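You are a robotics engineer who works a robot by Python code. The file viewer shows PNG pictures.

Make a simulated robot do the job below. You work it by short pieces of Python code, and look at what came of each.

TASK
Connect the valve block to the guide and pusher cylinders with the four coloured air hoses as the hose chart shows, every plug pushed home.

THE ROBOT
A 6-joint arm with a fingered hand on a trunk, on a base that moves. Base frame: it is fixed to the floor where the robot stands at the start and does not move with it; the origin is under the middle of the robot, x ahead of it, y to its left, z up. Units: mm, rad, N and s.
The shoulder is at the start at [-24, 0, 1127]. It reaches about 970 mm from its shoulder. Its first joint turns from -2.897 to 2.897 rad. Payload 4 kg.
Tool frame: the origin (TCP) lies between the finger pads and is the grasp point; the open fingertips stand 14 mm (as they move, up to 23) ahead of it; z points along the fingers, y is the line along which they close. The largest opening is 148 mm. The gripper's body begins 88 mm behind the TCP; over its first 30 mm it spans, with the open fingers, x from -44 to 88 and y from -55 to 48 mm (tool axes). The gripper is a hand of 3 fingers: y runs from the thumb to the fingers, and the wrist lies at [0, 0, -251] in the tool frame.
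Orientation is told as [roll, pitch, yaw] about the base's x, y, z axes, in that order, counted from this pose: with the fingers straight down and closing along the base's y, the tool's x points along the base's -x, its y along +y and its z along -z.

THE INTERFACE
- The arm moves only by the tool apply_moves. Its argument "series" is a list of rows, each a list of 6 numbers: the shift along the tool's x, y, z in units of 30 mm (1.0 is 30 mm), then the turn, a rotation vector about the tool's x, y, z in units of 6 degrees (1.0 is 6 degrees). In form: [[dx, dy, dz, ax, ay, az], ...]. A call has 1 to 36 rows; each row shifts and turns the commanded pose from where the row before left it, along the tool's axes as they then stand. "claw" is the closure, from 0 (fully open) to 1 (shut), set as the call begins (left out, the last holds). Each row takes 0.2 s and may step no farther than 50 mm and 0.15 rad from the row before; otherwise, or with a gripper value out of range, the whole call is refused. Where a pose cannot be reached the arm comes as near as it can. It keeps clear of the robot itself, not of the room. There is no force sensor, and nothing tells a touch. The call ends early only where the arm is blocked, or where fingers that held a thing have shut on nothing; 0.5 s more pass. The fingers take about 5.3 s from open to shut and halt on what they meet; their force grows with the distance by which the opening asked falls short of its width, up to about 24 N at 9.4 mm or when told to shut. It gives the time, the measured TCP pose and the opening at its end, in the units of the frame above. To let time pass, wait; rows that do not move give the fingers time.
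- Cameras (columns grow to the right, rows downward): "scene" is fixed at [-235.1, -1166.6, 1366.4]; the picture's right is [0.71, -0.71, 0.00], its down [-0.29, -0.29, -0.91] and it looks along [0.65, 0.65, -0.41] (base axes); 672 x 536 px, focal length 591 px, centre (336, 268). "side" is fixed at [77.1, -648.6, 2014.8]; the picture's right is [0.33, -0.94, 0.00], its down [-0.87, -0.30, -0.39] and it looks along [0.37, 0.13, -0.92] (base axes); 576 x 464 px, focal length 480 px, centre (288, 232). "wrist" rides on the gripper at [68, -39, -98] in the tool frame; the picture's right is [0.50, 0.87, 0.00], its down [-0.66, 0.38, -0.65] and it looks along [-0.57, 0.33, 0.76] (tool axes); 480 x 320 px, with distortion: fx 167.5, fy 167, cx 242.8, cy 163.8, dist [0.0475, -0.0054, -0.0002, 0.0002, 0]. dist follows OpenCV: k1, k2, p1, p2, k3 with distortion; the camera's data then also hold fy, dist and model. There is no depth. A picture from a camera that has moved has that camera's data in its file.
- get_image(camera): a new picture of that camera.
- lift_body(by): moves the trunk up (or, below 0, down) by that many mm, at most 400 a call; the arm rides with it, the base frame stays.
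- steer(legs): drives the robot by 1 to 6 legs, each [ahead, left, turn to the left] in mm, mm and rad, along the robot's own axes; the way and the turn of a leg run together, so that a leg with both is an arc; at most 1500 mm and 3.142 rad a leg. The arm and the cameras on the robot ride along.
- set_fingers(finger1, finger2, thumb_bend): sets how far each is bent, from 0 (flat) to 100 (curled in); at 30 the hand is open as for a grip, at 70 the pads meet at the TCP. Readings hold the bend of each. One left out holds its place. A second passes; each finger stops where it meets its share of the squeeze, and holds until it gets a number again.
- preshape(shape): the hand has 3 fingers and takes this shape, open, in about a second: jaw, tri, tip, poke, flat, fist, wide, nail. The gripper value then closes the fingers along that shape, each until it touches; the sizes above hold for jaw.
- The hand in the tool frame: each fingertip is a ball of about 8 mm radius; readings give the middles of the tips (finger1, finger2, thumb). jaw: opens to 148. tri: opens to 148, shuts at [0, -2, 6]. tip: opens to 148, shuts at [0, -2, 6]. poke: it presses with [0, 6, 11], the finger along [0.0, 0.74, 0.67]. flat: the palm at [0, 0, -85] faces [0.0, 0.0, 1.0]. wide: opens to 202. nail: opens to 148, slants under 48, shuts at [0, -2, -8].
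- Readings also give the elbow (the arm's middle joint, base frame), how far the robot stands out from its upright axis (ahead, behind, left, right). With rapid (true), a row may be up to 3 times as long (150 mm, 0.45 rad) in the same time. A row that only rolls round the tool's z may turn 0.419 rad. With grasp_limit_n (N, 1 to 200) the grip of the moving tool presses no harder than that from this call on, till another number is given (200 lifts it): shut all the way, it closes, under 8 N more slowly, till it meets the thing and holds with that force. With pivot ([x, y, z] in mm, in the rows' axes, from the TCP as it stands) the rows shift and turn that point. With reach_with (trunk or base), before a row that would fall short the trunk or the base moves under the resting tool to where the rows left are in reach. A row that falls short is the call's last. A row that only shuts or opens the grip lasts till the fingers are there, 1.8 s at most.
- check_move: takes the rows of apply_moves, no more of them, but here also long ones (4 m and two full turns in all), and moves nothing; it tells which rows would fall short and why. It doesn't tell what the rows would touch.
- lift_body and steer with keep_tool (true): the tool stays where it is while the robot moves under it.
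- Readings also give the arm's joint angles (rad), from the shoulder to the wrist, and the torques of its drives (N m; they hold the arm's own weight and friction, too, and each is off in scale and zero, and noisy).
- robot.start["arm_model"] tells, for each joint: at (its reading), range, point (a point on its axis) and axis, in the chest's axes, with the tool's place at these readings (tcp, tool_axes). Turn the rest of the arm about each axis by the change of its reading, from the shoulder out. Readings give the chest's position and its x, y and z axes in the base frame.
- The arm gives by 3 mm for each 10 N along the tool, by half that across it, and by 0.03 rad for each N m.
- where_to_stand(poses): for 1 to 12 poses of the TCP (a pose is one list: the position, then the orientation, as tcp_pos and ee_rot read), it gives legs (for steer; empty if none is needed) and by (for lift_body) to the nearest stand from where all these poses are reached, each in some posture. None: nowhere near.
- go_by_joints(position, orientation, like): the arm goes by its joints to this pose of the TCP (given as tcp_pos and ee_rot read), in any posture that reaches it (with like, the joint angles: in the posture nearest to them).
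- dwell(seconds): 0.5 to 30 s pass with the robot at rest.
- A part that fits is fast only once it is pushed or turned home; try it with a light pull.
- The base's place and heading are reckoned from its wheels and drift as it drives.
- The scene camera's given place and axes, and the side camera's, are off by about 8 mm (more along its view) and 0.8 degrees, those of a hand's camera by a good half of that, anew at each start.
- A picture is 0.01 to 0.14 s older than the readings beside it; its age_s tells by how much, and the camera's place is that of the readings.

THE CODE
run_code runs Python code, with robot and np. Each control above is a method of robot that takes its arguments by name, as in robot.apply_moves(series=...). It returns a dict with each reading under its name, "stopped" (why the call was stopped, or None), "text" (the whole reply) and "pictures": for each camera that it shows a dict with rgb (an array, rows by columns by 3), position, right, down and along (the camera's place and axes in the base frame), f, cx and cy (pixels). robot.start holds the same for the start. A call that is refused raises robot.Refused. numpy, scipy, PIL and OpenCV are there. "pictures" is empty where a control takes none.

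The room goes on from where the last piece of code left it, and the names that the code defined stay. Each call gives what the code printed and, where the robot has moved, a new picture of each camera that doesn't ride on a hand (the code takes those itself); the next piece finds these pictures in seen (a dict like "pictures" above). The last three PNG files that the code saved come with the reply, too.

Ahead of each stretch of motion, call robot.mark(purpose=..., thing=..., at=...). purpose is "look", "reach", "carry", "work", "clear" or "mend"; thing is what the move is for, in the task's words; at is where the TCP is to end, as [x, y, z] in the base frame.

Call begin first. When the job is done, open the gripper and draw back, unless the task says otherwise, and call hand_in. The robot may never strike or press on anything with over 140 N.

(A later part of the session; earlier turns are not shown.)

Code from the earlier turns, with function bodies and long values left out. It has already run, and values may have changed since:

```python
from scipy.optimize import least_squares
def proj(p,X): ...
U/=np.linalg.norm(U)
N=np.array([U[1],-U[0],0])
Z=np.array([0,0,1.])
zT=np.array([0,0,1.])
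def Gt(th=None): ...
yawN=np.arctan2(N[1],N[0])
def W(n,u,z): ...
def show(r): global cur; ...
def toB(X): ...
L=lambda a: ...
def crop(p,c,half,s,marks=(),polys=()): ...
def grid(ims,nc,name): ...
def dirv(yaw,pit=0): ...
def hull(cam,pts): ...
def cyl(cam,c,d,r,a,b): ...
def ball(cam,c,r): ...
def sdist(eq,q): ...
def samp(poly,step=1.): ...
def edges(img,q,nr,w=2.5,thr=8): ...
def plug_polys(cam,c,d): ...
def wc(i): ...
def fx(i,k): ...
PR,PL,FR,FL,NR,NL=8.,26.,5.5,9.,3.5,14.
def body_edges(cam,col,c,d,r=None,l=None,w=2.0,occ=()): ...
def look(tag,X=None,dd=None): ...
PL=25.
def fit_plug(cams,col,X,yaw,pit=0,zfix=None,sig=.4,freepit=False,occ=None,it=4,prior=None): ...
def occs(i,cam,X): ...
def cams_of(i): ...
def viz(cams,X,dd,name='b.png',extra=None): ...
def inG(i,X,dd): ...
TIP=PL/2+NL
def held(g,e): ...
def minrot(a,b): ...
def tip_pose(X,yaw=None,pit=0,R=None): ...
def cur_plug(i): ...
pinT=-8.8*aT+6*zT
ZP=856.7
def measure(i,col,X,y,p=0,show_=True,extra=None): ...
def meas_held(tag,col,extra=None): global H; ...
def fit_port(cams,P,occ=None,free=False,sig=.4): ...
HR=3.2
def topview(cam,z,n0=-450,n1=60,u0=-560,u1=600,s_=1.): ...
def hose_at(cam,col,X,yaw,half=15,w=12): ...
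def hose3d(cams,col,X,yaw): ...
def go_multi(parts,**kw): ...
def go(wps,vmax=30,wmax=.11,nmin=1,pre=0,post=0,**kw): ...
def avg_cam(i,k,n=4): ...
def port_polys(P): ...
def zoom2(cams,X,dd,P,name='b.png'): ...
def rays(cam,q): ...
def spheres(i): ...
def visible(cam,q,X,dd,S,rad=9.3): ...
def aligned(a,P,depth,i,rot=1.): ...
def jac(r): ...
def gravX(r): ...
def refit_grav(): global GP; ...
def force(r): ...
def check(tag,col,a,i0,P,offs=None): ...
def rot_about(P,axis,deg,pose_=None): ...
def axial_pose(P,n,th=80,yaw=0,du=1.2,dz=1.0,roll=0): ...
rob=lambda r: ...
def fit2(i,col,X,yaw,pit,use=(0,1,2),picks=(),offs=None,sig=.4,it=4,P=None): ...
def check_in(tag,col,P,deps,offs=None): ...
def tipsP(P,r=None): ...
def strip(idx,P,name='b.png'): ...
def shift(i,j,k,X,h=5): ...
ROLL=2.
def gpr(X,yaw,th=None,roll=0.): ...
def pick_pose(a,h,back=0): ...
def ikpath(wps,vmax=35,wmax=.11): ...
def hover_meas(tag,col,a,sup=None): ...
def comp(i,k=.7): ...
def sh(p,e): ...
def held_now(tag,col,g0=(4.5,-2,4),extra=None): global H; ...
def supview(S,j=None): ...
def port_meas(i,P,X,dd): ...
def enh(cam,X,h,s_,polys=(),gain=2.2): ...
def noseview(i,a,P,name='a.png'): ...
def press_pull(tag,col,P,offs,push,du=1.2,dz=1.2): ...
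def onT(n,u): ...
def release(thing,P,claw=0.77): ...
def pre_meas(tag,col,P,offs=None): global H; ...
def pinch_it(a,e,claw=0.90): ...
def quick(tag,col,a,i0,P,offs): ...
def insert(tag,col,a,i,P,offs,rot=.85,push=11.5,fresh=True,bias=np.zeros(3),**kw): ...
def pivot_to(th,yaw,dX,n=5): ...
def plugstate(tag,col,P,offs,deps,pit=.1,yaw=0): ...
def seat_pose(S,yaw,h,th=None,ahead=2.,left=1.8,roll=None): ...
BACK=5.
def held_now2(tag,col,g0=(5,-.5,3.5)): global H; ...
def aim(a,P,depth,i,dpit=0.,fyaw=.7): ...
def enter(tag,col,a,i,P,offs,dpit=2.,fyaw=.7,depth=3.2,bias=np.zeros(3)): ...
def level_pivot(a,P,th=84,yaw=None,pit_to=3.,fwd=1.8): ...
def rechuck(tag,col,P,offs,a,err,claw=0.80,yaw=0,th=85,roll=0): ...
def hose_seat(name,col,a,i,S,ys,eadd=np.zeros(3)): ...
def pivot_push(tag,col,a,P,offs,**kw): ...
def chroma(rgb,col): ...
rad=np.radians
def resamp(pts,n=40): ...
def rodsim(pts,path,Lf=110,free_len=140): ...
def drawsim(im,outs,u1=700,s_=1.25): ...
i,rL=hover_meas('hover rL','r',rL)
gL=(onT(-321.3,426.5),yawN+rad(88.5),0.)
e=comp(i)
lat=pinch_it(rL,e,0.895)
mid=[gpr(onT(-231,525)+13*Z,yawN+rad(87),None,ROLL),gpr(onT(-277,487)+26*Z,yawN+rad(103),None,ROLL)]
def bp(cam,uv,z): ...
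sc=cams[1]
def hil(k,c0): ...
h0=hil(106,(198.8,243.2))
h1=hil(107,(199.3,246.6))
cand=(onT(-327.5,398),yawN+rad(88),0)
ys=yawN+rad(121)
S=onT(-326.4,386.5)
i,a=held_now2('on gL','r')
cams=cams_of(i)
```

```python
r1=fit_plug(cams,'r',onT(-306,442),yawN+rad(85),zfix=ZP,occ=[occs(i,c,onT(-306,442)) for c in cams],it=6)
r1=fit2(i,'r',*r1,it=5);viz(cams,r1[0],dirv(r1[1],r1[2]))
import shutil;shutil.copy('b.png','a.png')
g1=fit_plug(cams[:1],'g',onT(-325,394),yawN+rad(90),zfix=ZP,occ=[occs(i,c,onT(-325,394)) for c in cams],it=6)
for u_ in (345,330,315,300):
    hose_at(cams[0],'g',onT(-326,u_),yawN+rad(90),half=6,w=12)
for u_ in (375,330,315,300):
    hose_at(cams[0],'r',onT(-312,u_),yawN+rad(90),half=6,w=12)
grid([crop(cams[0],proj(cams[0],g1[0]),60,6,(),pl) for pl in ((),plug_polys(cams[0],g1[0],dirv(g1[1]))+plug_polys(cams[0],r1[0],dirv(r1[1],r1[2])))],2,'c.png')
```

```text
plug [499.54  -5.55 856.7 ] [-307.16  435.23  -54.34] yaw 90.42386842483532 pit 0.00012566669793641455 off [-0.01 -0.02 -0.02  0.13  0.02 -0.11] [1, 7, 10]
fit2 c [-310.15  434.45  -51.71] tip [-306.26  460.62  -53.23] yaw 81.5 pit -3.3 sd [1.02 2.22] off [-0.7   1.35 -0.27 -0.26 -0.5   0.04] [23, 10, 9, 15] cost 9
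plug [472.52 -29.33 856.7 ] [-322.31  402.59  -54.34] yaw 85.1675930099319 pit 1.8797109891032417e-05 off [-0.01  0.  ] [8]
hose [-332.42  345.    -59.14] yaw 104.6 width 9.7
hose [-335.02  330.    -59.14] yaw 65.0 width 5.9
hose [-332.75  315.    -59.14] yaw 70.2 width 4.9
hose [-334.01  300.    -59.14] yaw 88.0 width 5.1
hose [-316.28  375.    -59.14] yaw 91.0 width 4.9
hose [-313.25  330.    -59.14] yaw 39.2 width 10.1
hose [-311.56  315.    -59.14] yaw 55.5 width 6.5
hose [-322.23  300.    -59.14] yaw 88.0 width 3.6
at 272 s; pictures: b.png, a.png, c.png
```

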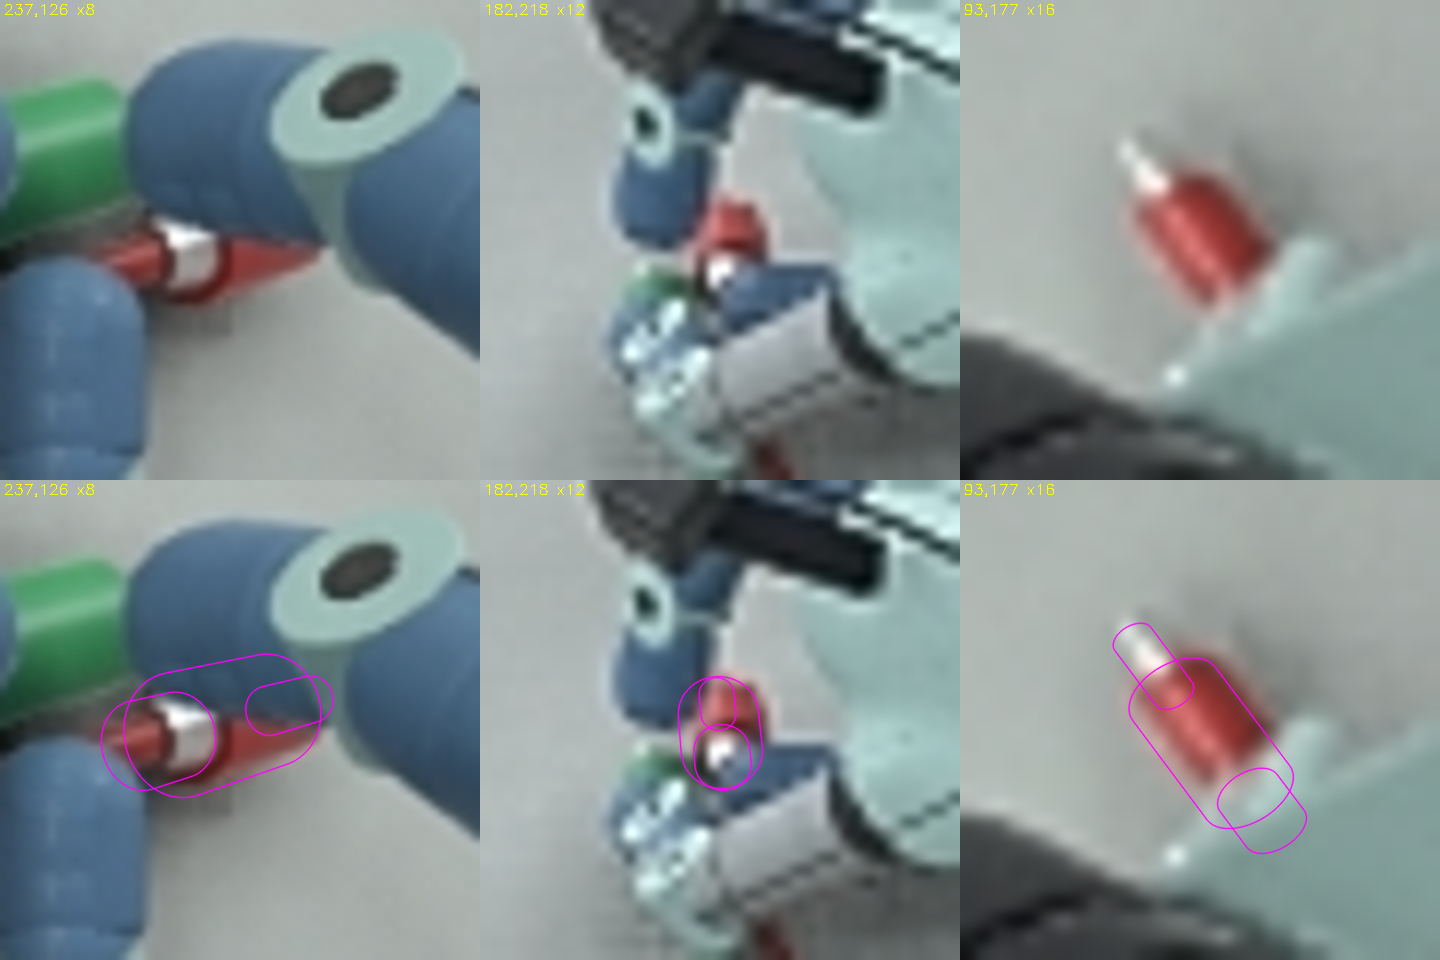

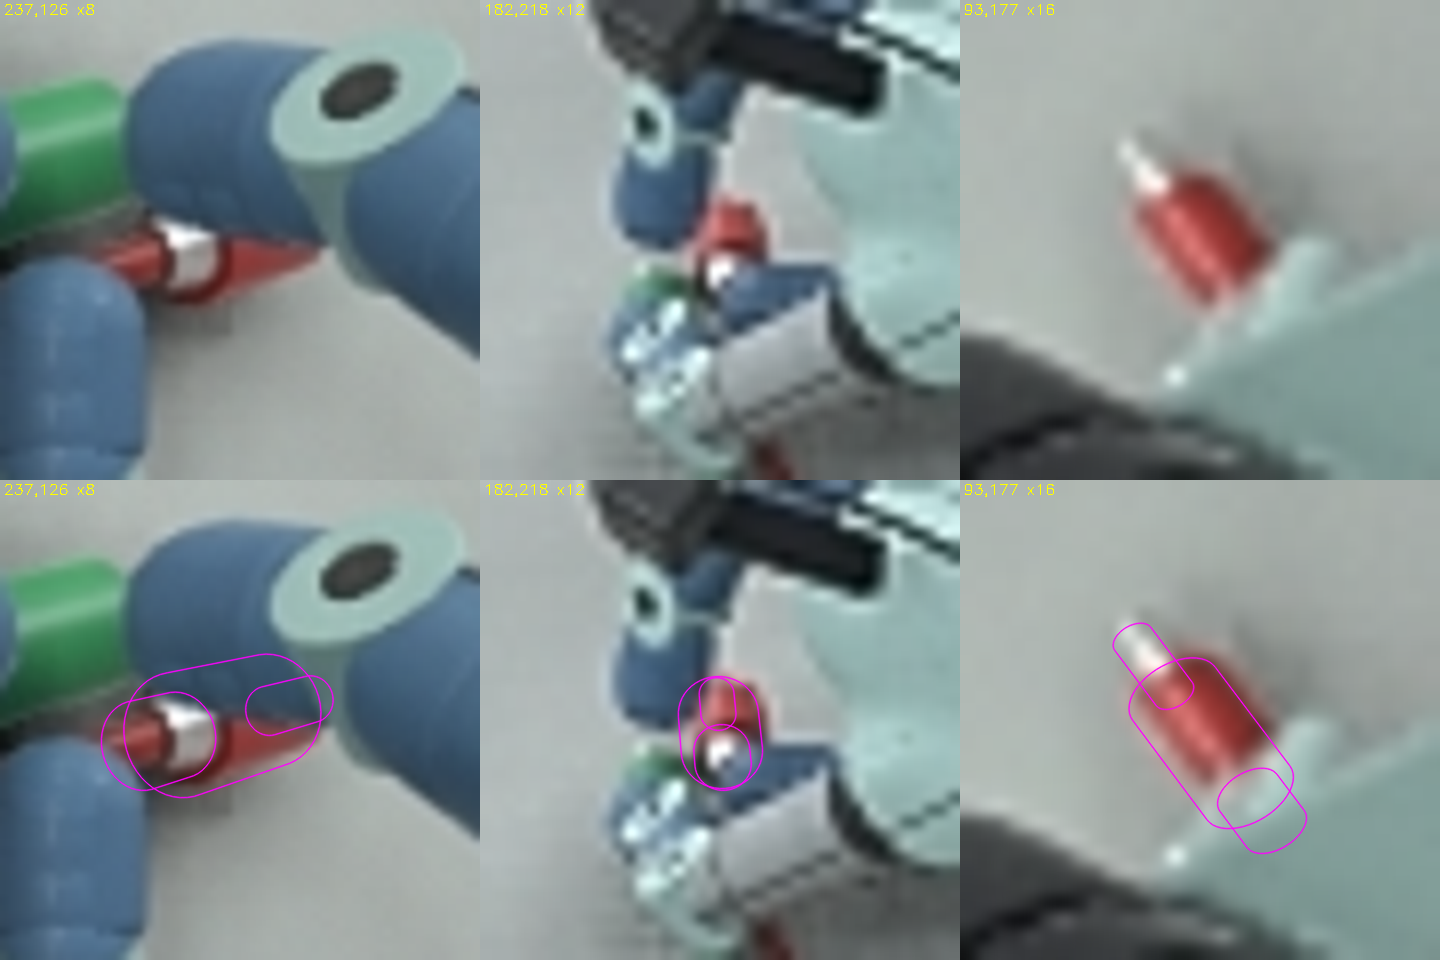

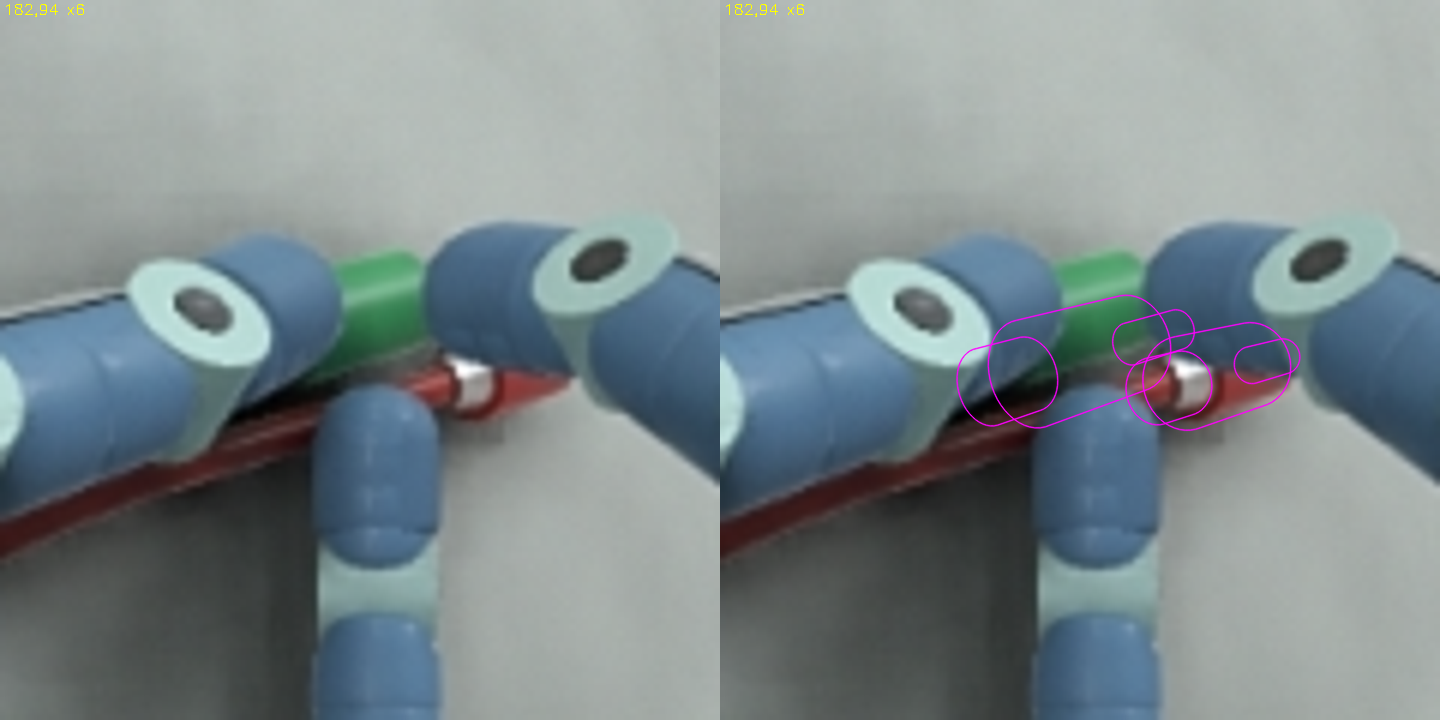

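```python
rL=(onT(-306,441),yawN+rad(81),0.)
robot.mark(purpose='mend',thing='red hose plug',at=L(pick_pose(rL,0.4)[0]))
wps=[gpr(onT(-322,390)+27*Z,yawN+rad(116),None,ROLL),pick_pose(rL,30,6)]
ikpath(wps)
go(wps,vmax=25,wmax=.11,claw=0.775,grasp_limit_n=200)
i,rL=hover_meas('hover rL2','r',rL)
cams=cams_of(i)
cand=(onT(-329,393),yawN+rad(86),0)
grid([crop(c,proj(c,cand[0]),h,s_,(),pl) for pl_ in (0,1) for c,h,s_ in zip([cams[0],cams[1],wc(108)],(80,12,40),(3,20,6)) for pl in [plug_polys(c,cand[0],dirv(cand[1])) if pl_ else ()]],3,'c.png')
```

```text
rows 8 err 0.0 min [-0.37  0.78  0.    1.51 -2.03 -1.28  1.35] max [-0.26  0.95  0.    1.96 -1.2  -0.95  1.66] step [0.03 0.03 0.   0.09 0.17 0.08 0.07]
t 274.2 tcp [498.0, -11.5, 897.6] [0.76, 0.92, -1.256] stop None 
 bend [61.0, 61.0, 61.0] [[20.6, 11.8, 6.2], [-21.3, 11.4, 5.9], [-0.7, -25.2, 5.8]] 
 q [-0.374, 0.784, 0.0, 1.958, -1.19, -0.953, 1.356] tq [-0.94, -20.66, 0.34, -3.51, 0.35, -1.03, 0.0]
 rows 9 w 33.1 err(bench) [1.43 0.61 0.37] [-0.05  0.09 -0.29]
snap 109 hover rL2
fused-cmd [ 1.73  1.35 -0.36]
plug [496.86  -4.21 856.7 ] [-310.15  435.38  -54.34] yaw 86.68729682221378 pit -2.9011774640544185e-05 off [-0.   -0.   -0.   -0.    0.   -0.01] [6, 0, 5]
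at 274 s; pictures: scene, side, b.png, a.png, c.png
```

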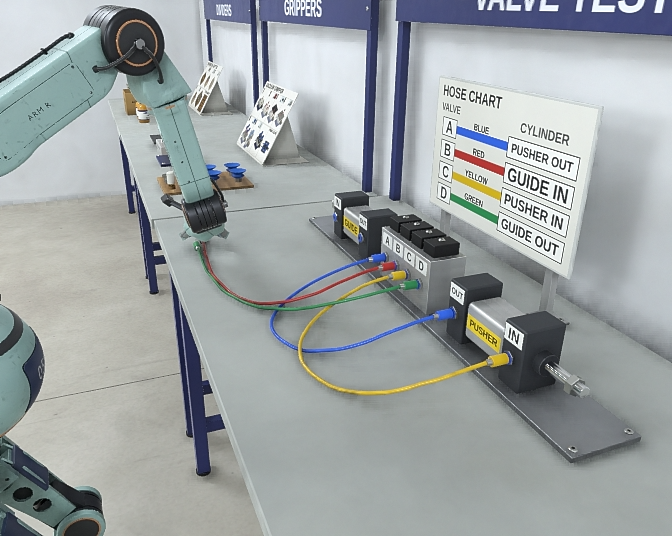

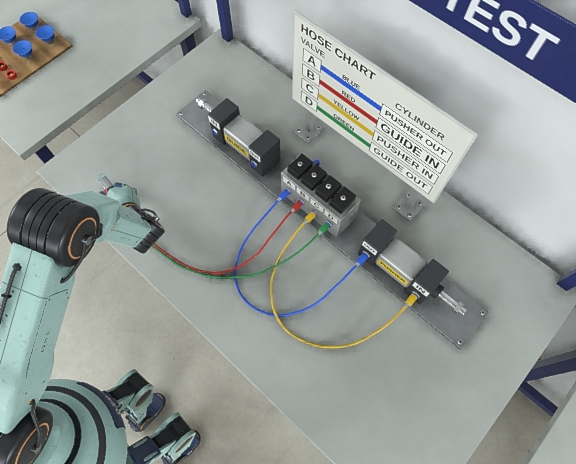

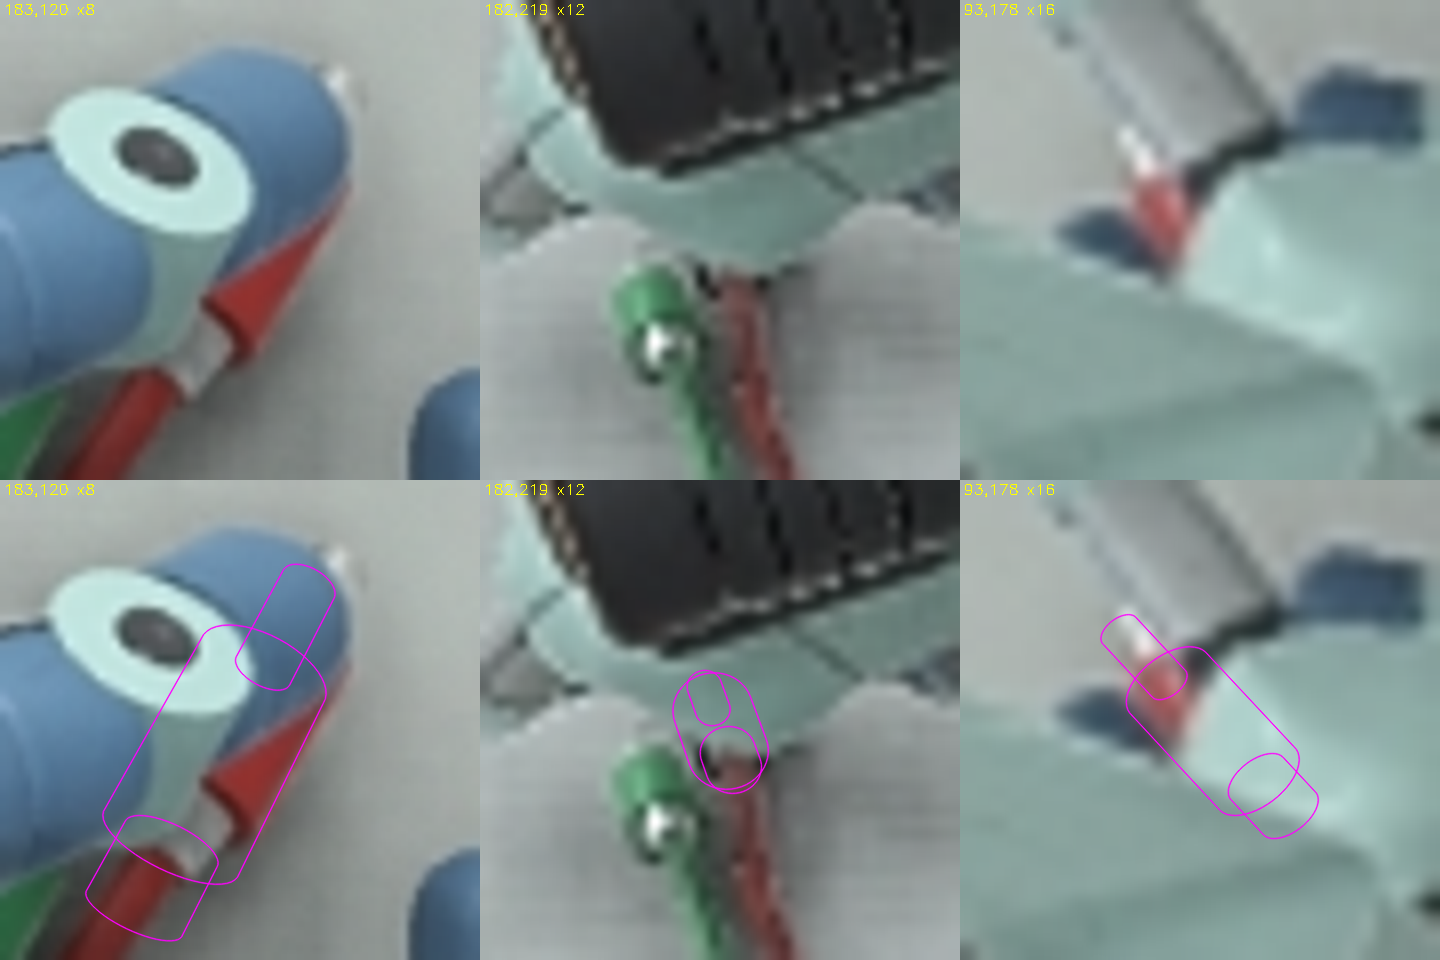

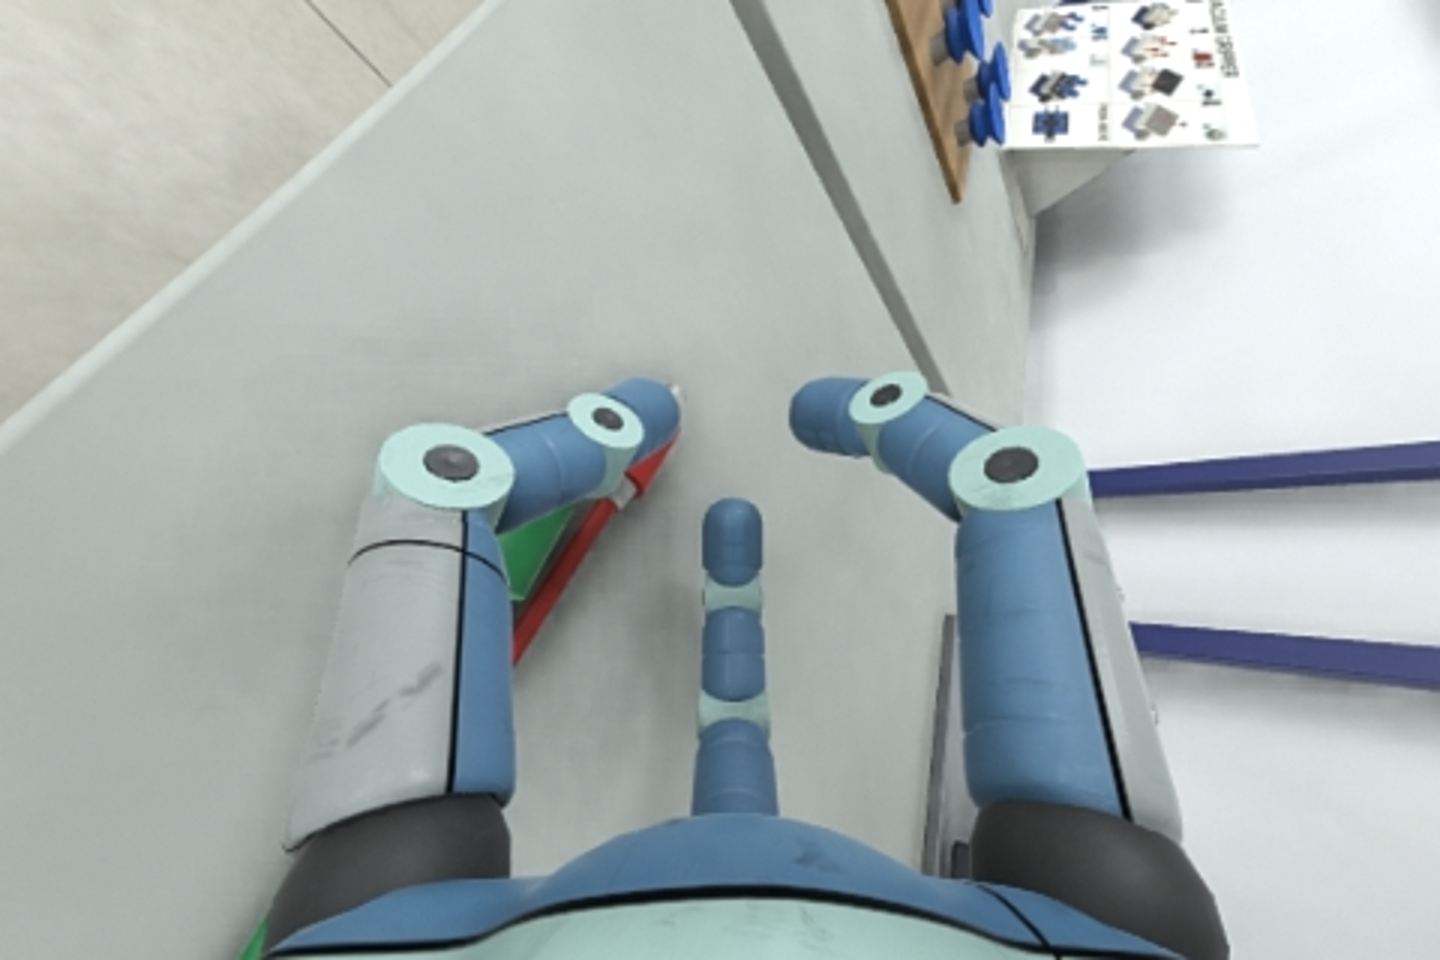

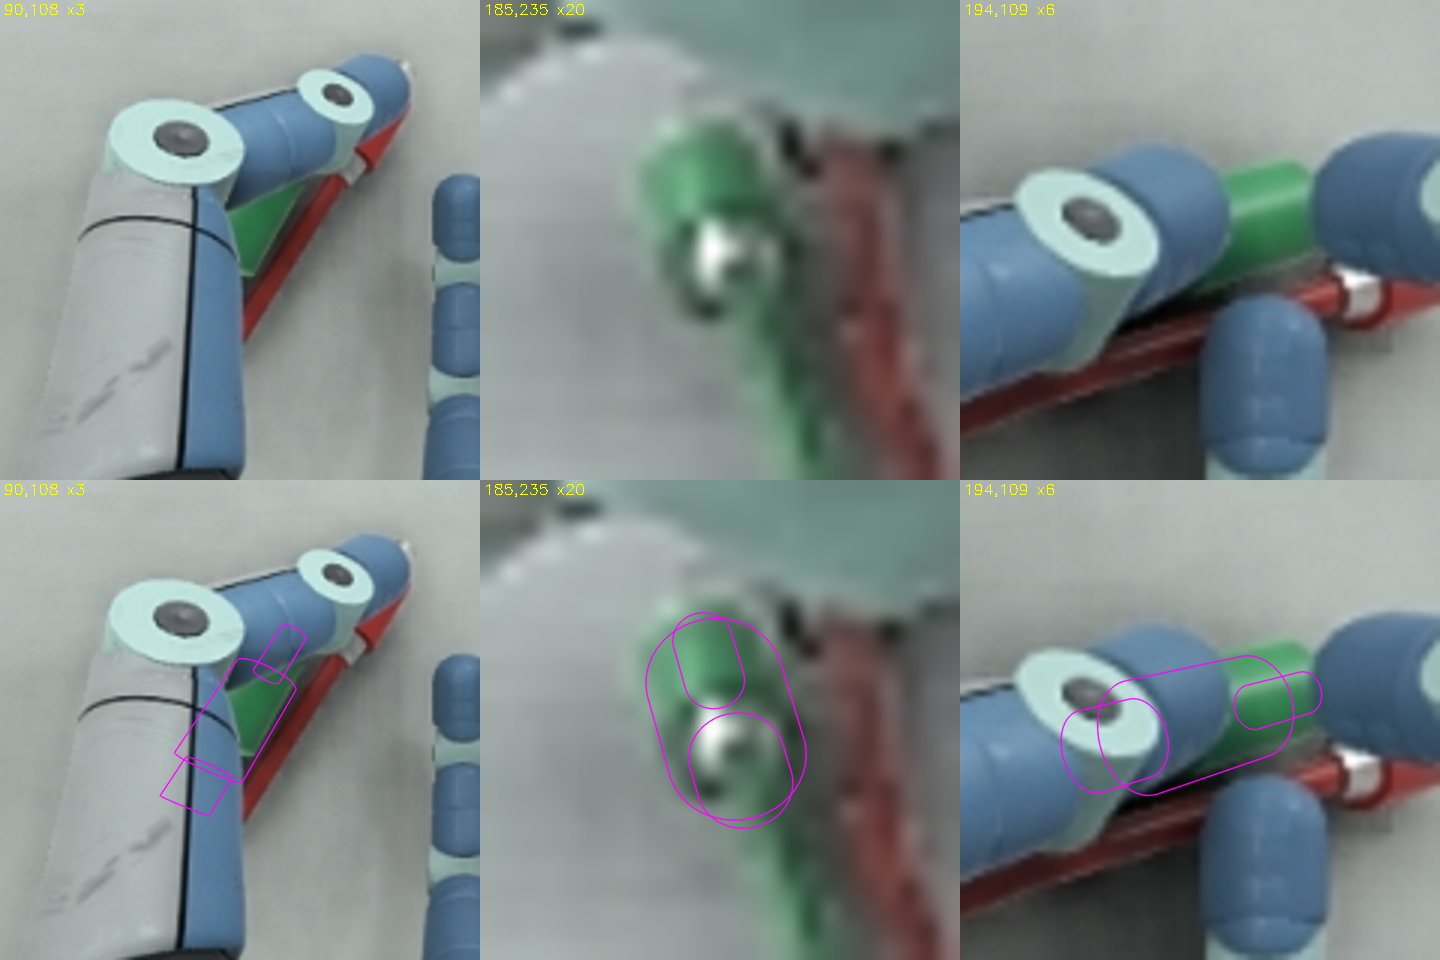

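```python
def manfit(X,yaw,obs):
    def f(x):
        X=np.array([x[0],x[1],ZP]);d=dirv(x[2]);l=np.cross(Z,d);r=[]
        for cam,kind,o,sc_,pts in obs:
            q=np.array(o)+np.array(pts,float)/sc_
            if kind=='sil': r.append(sdist(cyl(cam,X,d,PR,-PL/2,PL/2)[1],q))
            elif kind=='nose': r.append(sdist(cyl(cam,X,d,NR,PL/2,TIP)[1],q))
            else:
                t=np.linspace(0,2*np.pi,720);c=proj(cam,X-PL/2*d+(PR-.3)*(np.outer(np.cos(t),l)+np.outer(np.sin(t),Z)));r.append(np.linalg.norm(q[:,None]-c[None],axis=2).min(1))
        return np.r_[np.concatenate(r),(x[2]-yaw)/.1]
    o=least_squares(f,[X[0],X[1],yaw],x_scale=[1,1,.05]);x=o.x;X=np.array([x[0],x[1],ZP]);print(toB(X),np.degrees(x[2]-yawN),o.fun);return X,x[2],0.
w9,w8=wc(109),wc(108)
rL=manfit(onT(-309,441),yawN+rad(81),[(w9,'sil',(183,120),8,[(345,200),(300,278),(258,348)]),(w9,'rim',(183,120),8,[(207,298),(232,316),(247,340)]),(w9,'nose',(183,120),8,[(343,66),(358,85)]),(w8,'sil',(237,126),8,[(250,290),(300,267)]),(w8,'rim',(237,126),8,[(232,255),(226,282)])])
gL=manfit(onT(-329,398),yawN+rad(84),[(w9,'sil',(90,108),3,[(303,187),(280,228),(256,270)]),(w9,'rim',(90,108),3,[(241,273),(250,276)]),(w8,'sil',(194,109),6,[(272,174),(315,163),(250,288),(335,255),(350,174)])])
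print(toB(bp(fx(109,'scene'),hil(109,(196.7,247.3)),ZP+3)))
grid([crop(c,proj(c,x[0]),30,8,(),plug_polys(c,x[0],dirv(x[1]))) for x in (rL,gL) for c in (w9,w8)],2,'c.png')
print(BACK,ROLL,PR,PL,FL,FR,NR,HR,np.degrees(globals().get('TH',0)))
```

```text
[-309.7   440.59  -54.34] 82.91305750238452 [ 0.32  0.32  0.13  0.1   0.04  0.22  0.42  0.09 -0.01 -0.52  0.13  0.13  0.33]
[-329.9   398.53  -54.34] 86.25432326995406 [ 0.28 -0.01  0.11  1.04  0.16 -0.75  0.1   0.14 -0.28  1.99  0.39]
[-332.5   381.96  -51.34]
5.0 2.0 8.0 25.0 9.0 5.5 3.5 3.2 64.0
at 274 s; pictures: c.png
```

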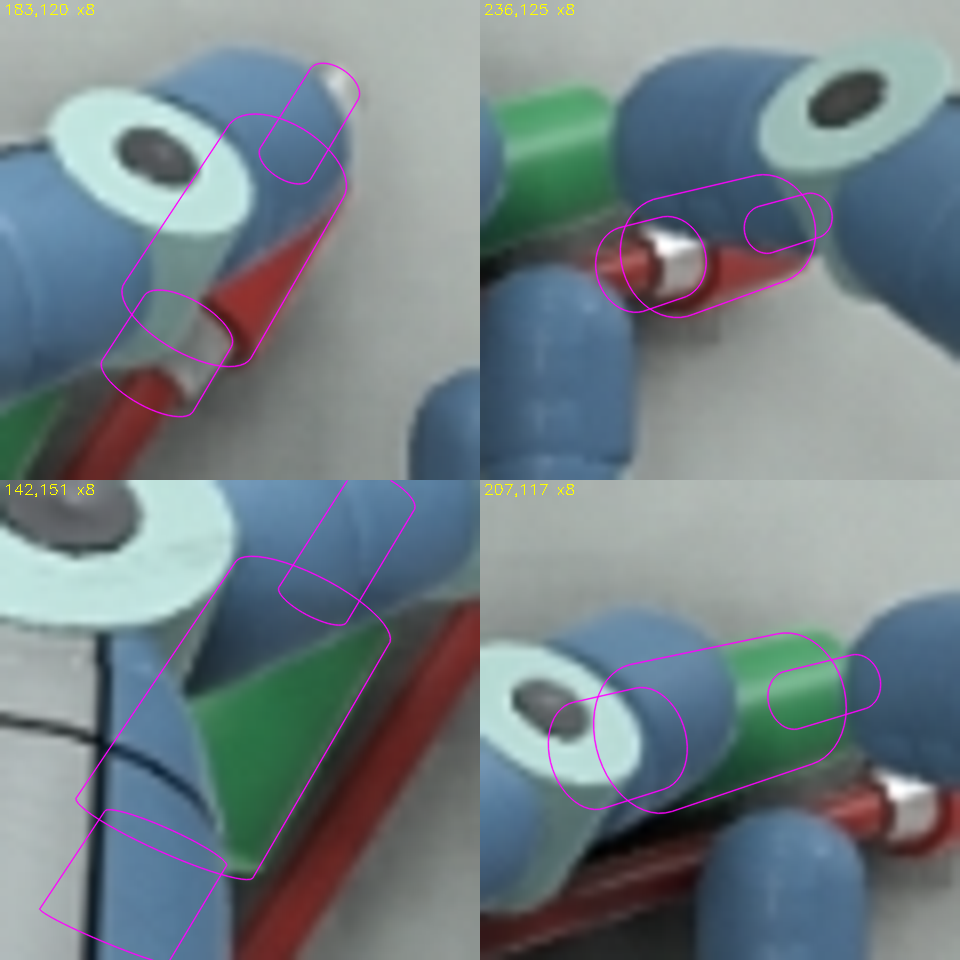

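```python
def fing(T,R,tp):
    out=[]
    for j,(an,sl) in enumerate([(30,35),(150,25),(-90,18)]):
        e_=dirv(np.radians(an));dj=tp[j]+21*(e_*np.sin(np.radians(sl))-zT*np.cos(np.radians(sl)));kn=dj+33*(e_*.62-zT*.78)
        out.append([(T+R@(a_+(b_-a_)*f),ra+(rb-ra)*f) for a_,b_,ra,rb in [(tp[j],dj,8,8.5),(dj,kn,8.8,9.5)] for f in np.linspace(0,1,12)])
    return out
def sd_plug(p,X,d):
    v=p-X;t=v@d;r=np.linalg.norm(v-t*d);o=[]
    for R_,t0,t1 in [(PR,-PL/2,PL/2),(NR,PL/2,TIP),(FR,-PL/2-FL,-PL/2),(HR,-100,-PL/2)]:
        a_,b_=r-R_,max(t0-t,t-t1);o.append(np.hypot(max(a_,0),max(b_,0))+min(max(a_,b_),0))
    return min(o)
tc=np.array([[12.6,6.5,3.5],[-11.4,10.1,4.3],[.6,-15.7,5.2]]);to=np.array([[21,12,6],[-21,12,6],[0,-24.5,5.7]])
print(((tc-pinT)@Gt()).round(1))
for mis in (0,-8,-12,-16,-20):
  for bk in (5,3):
    T,R=gpr(rL[0]-bk*dirv(rL[1])+1*Z,rL[1]+rad(mis),None,ROLL);F=fing(T,R,tc);Fo=fing(T,R,to)
    cl=lambda F,dn:min(sd_plug(p,gL[0]+dn*N,dirv(gL[1]))-r for f in F for p,r in f)
    need=next((dn for dn in np.arange(0,14,.5) if cl(F,dn)>0),99)
    print(mis,bk,'open clr %.1f closed clr %.1f'%(cl(Fo,0),cl(F,0)),'nudge',need)
```

```text
[[  7.8   0.7  21.7]
 [  0.2 -14.4   4.3]
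 [ -0.1  13.9   1.7]]
0 5 open clr -3.6 closed clr -4.7 nudge 10.0
0 3 open clr -3.0 closed clr -4.1 nudge 9.0
-8 5 open clr -1.0 closed clr -3.5 nudge 7.5
-8 3 open clr -0.1 closed clr -2.7 nudge 6.0
-12 5 open clr 0.4 closed clr -2.7 nudge 5.5
-12 3 open clr 1.4 closed clr -1.8 nudge 4.0
-16 5 open clr 1.9 closed clr -1.6 nudge 3.5
-16 3 open clr 3.0 closed clr -0.6 nudge 1.5
-20 5 open clr 3.4 closed clr -0.5 nudge 1.5
-20 3 open clr 4.6 closed clr 0.6 nudge 0.0
at 274 s; pictures: none, as the robot has not moved
```

```python
e=comp(i)
pk=lambda h:sh(gpr(rL[0]-4.2*dirv(rL[1])+h*Z,rL[1]-rad(12),None,ROLL+1.5),e)
go([pk(6.0)],nmin=4);print(force(cur))
go([pk(-0.4)],nmin=3,post=2,claw=0.895,grasp_limit_n=4);print(force(cur))
g=(np.array(cur['fingertips'])-pinT)@Gt();lat=(g[1,1]+g[2,1])/2-.8;print(lat)
i,a=held_now2('pinch rL2','r',g0=(4,0,0))
cams=cams_of(i)
grid([crop(c,proj(c,gL[0]),h,s_,(),pl) for pl_ in (0,1) for c,h,s_ in zip([cams[0],cams[1],fx(109,'scene')],(80,12,12),(3,20,20)) for pl in [plug_polys(c,gL[0],dirv(gL[1])) if pl_ else ()]],3,'c.png')
```

```text
t 275.3 tcp [497.4, -4.3, 873.8] [0.734, 0.931, -1.451] stop None 
 bend [61.0, 61.0, 61.0] [[20.6, 11.8, 6.2], [-20.5, 13.1, 5.7], [-0.7, -25.2, 5.8]] 
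 q [-0.435, 0.817, 0.0, 2.037, -0.88, -0.958, 1.213] tq [-1.46, -19.24, 0.23, -2.18, 0.06, -0.61, 0.1]
 rows 4 w 33.1 err(bench) [1.7  1.71 0.32] [-0.46 -0.22 -0.19]
[-0.35 -0.01 -2.3 ]
t 276.4 tcp [496.6, -6.5, 866.6] [0.742, 0.941, -1.445] stop None 
 bend [70.0, 67.0, 65.0] [[9.4, 6.1, 3.0], [-10.7, 10.8, 5.0], [-0.2, -15.2, 4.4]] 
 q [-0.431, 0.836, 0.0, 2.028, -0.88, -0.976, 1.208] tq [-0.86, -18.03, 0.26, -2.44, -0.05, -0.51, 0.16]
 rows 5 w 17.1 err(bench) [ 1.86 -0.63 -0.48] [ 0.18 -0.16 -0.21]
[-0.21  1.03 -3.41]
-1.6197441116742335
snap 110 pinch rL2
fused-cmd [1.85 0.58 0.52] tips G [[6.1, -0.6, 19.3], [1.3, -14.7, 4.9], [-1.0, 13.1, 1.6]]
plug [501.89  -1.13 855.73] [-306.78  440.23  -55.31] yaw 84.04219440421086 pit 0.4727856452095067 off [0. 0. 0. 0. 0. 0.] [30, 0, 0]
fit2 c [-308.24  439.2   -53.91] tip [-304.77  465.47  -54.4 ] yaw 82.5 pit -1.1 sd [1.36 1.57] off [ 0.01 -0.01 -0.   -0.    0.    0.  ] [40, 17, 0, 0] cost 2
in G [ 3.38 -0.2   0.04] yaw 11.6 pit -1.9 tip [29.32  5.14 -0.85]
tips along,left,up [[1.9, -2.0, 19.2], [-5.2, -14.0, 3.9], [-1.7, 13.8, 2.3]] z-ZP [19.6  4.4  2.8] 0.4
at 276 s; pictures: scene, side, a.png, b.png, c.png
```

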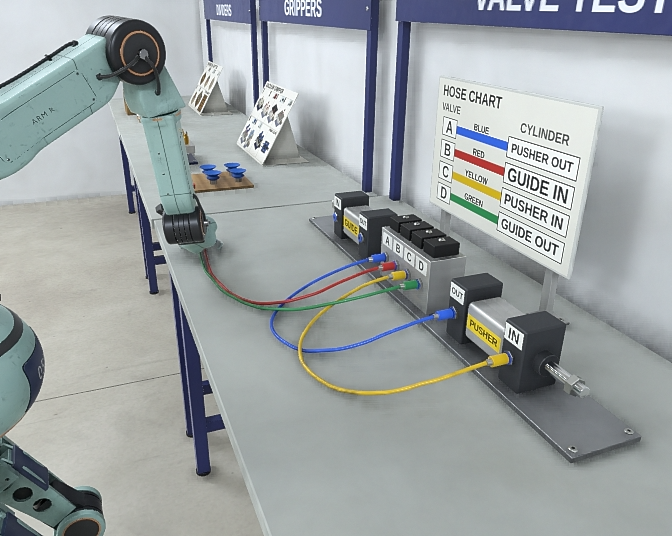

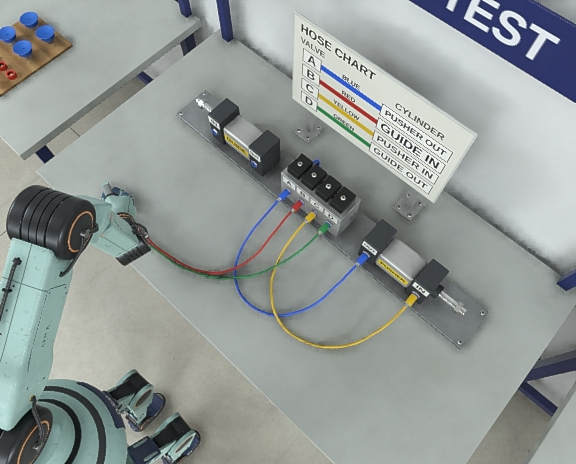

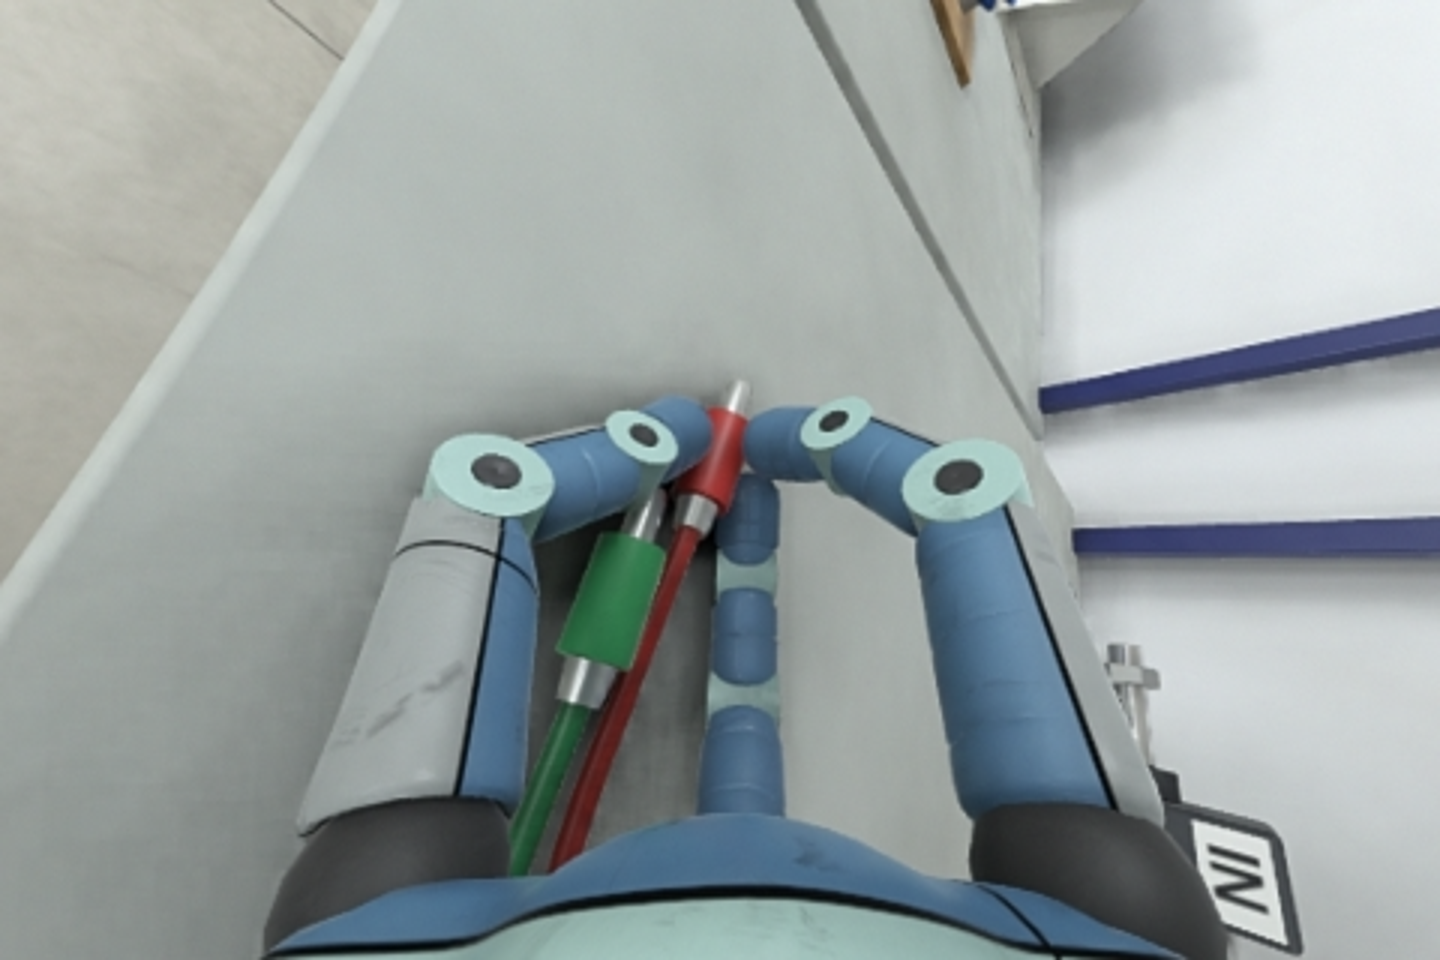

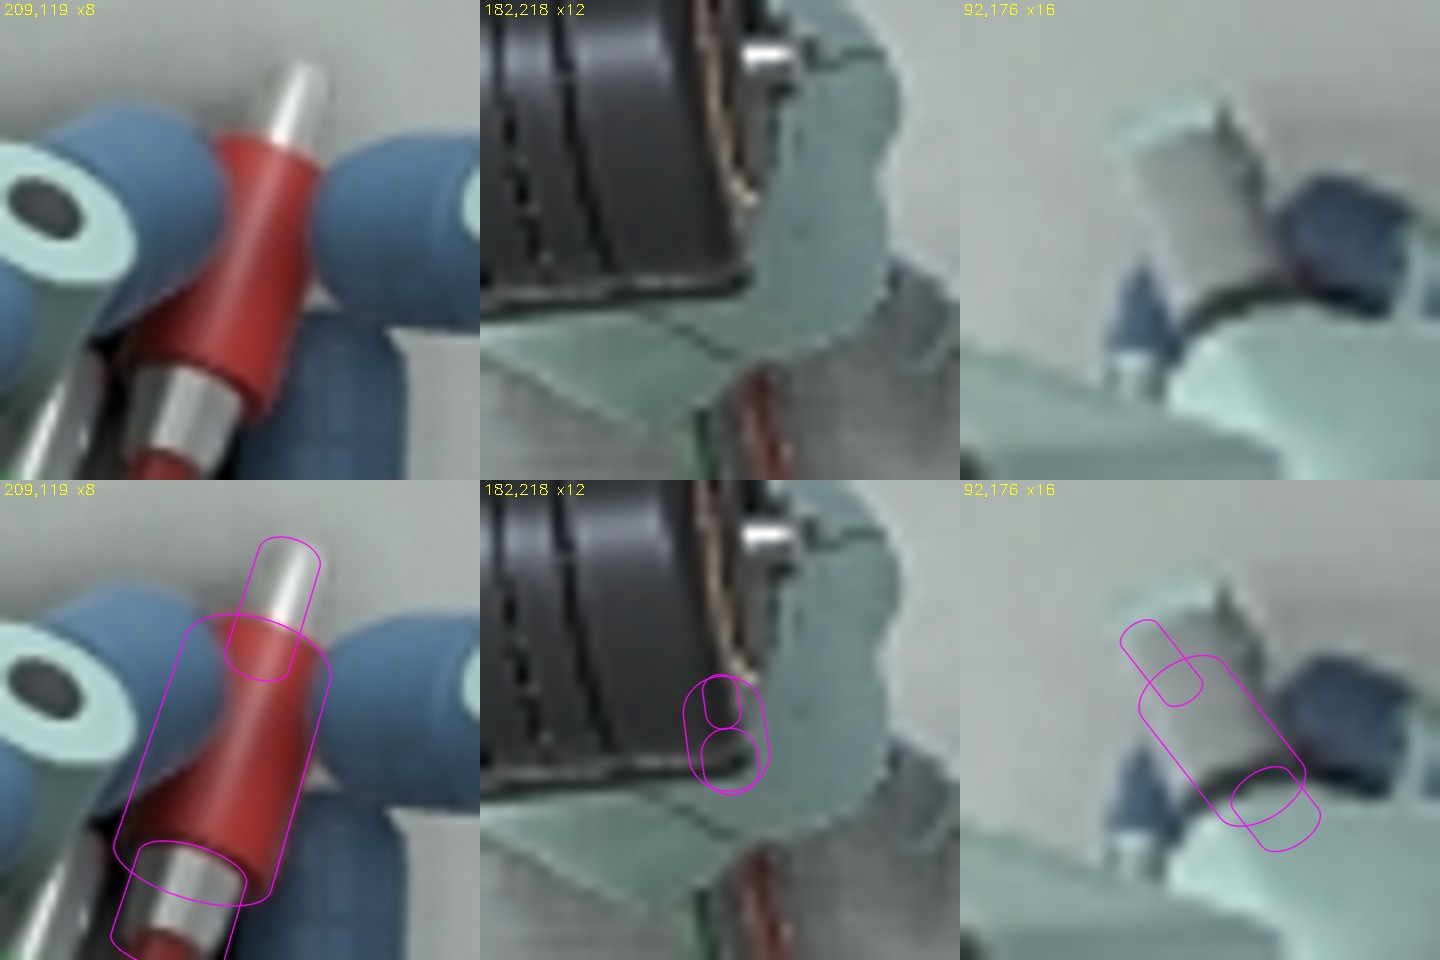

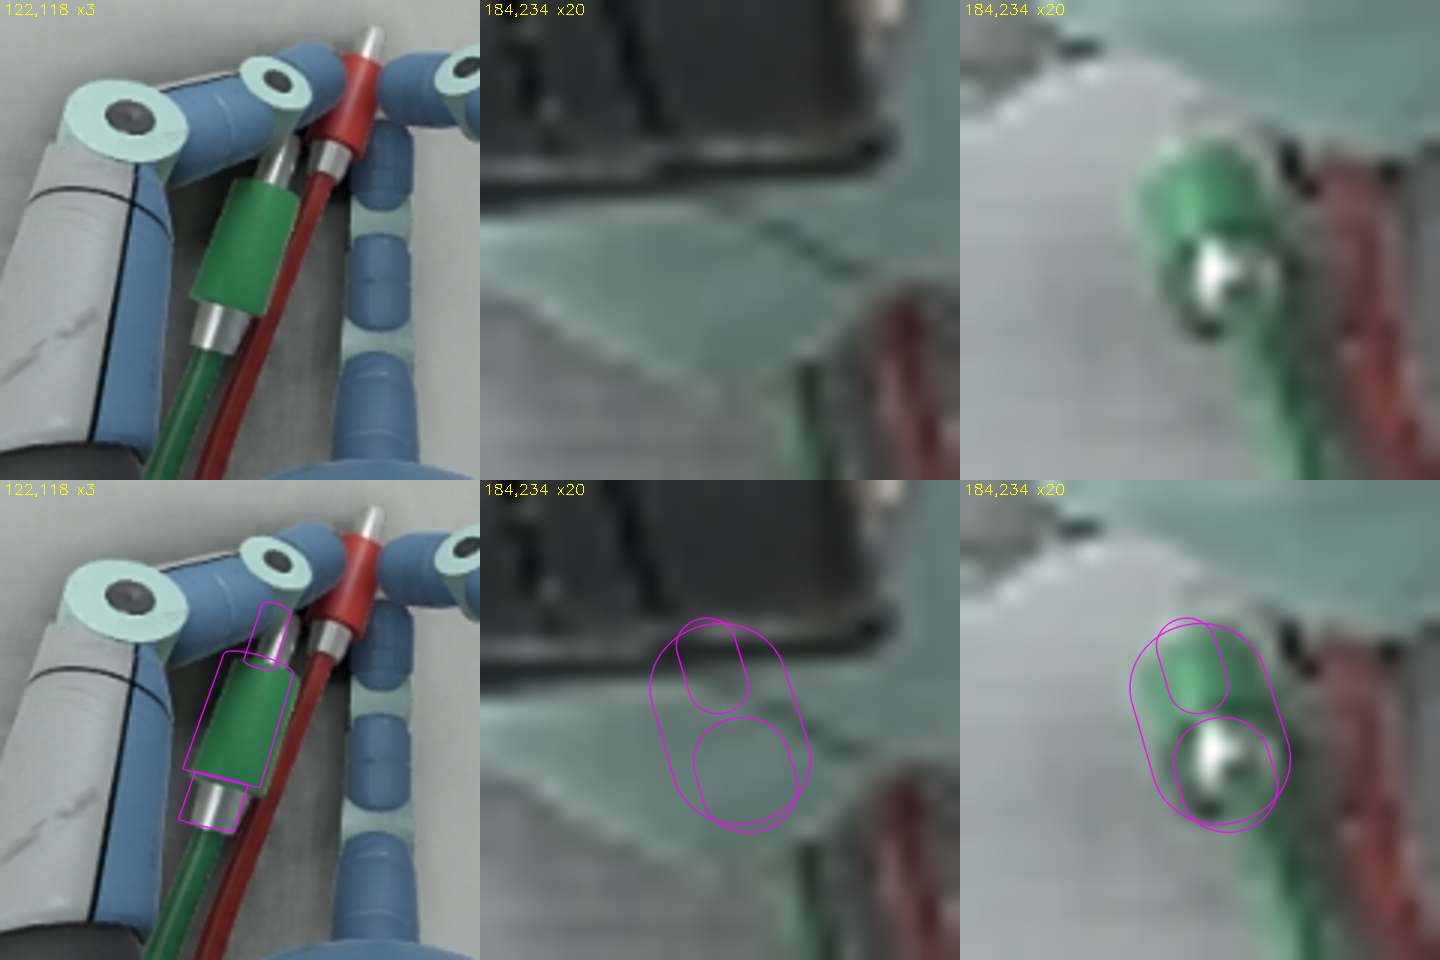

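```python
gL=fit_plug(cams[:1],'g',gL[0]+2*N,gL[1],zfix=ZP)
ys=yawN+rad(99);S=gL[0]-1.5*U
robot.mark(purpose='carry',thing='red hose plug',at=L(seat_pose(S,ys,7.5)[0]))
e=W(1.6,.6,.2)-W(0,0,0)
X0=a[0]-3.4*dirv(a[1])
mid=[sh(gpr(X0+16*Z-5*U-2*N,yawN+rad(77),None,ROLL+1),e)]
go_multi([(mid+[sh(seat_pose(S,ys,22,None,2.5,0.6),e)],30,.13,4),([sh(seat_pose(S,ys,6.5,None,2.5,0.6),e)],30,.11,2)]);print(force(cur))
i,a=held_now2('on gL2','r')
cams=cams_of(i)
grid([crop(c,proj(c,S),h,s_) for c,h,s_ in zip(cams,(48,20,15),(5,12,16))],3,'c.png')
```

```text
plug [466.06 -31.96 856.7 ] [-327.16  397.57  -54.34] yaw 82.66188308011661 pit -3.279344519965898e-05 off [-0. -0.] [36]
t 278.3 tcp [463.7, -37.8, 875.1] [0.763, 0.923, -0.934] stop None 
 bend [66.0, 66.0, 66.0] [[12.8, 7.0, 5.4], [-12.8, 7.6, 5.0], [0.2, -13.5, 4.7]] 
 q [-0.265, 0.873, 0.0, 1.803, -1.656, -1.084, 1.471] tq [0.8, -17.38, 0.27, -3.91, 0.47, 1.29, -0.06]
 rows 7 w 16.0 err(bench) [ 1.39 -0.17  1.57] [0.1  0.17 0.02]
[ 3.74  1.   -9.83]
snap 111 on gL2
fused-cmd [1.29 0.33 1.48] tips G [[9.7, 0.3, 21.3], [-0.2, -13.0, 1.8], [-0.2, 11.8, 2.6]]
plug [463.27 -30.23 865.77] [-330.42  398.04  -45.27] yaw 75.07214843664904 pit 0.35815444718208267 off [0. 0. 0. 0. 0. 0.] [18, 0, 0]
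fit2 c [-328.77  395.88  -48.32] tip [-323.42  421.74  -50.54] yaw 78.3 pit -4.8 sd [2.29 3.62] off [ 0.06 -0.06 -0.   -0.   -0.    0.  ] [17, 8, 0, 0] cost 9
in G [ 2.75  0.57 -1.8 ] yaw -20.9 pit -4.2 tip [27.44 -8.88 -3.72]
tips along,left,up [[4.9, 1.4, 23.6], [1.8, -13.8, 3.2], [-7.1, 9.3, 4.2]] z-ZP [29.1  9.1 10.8] 6.0
at 278 s; pictures: scene, side, a.png, b.png, c.png
```

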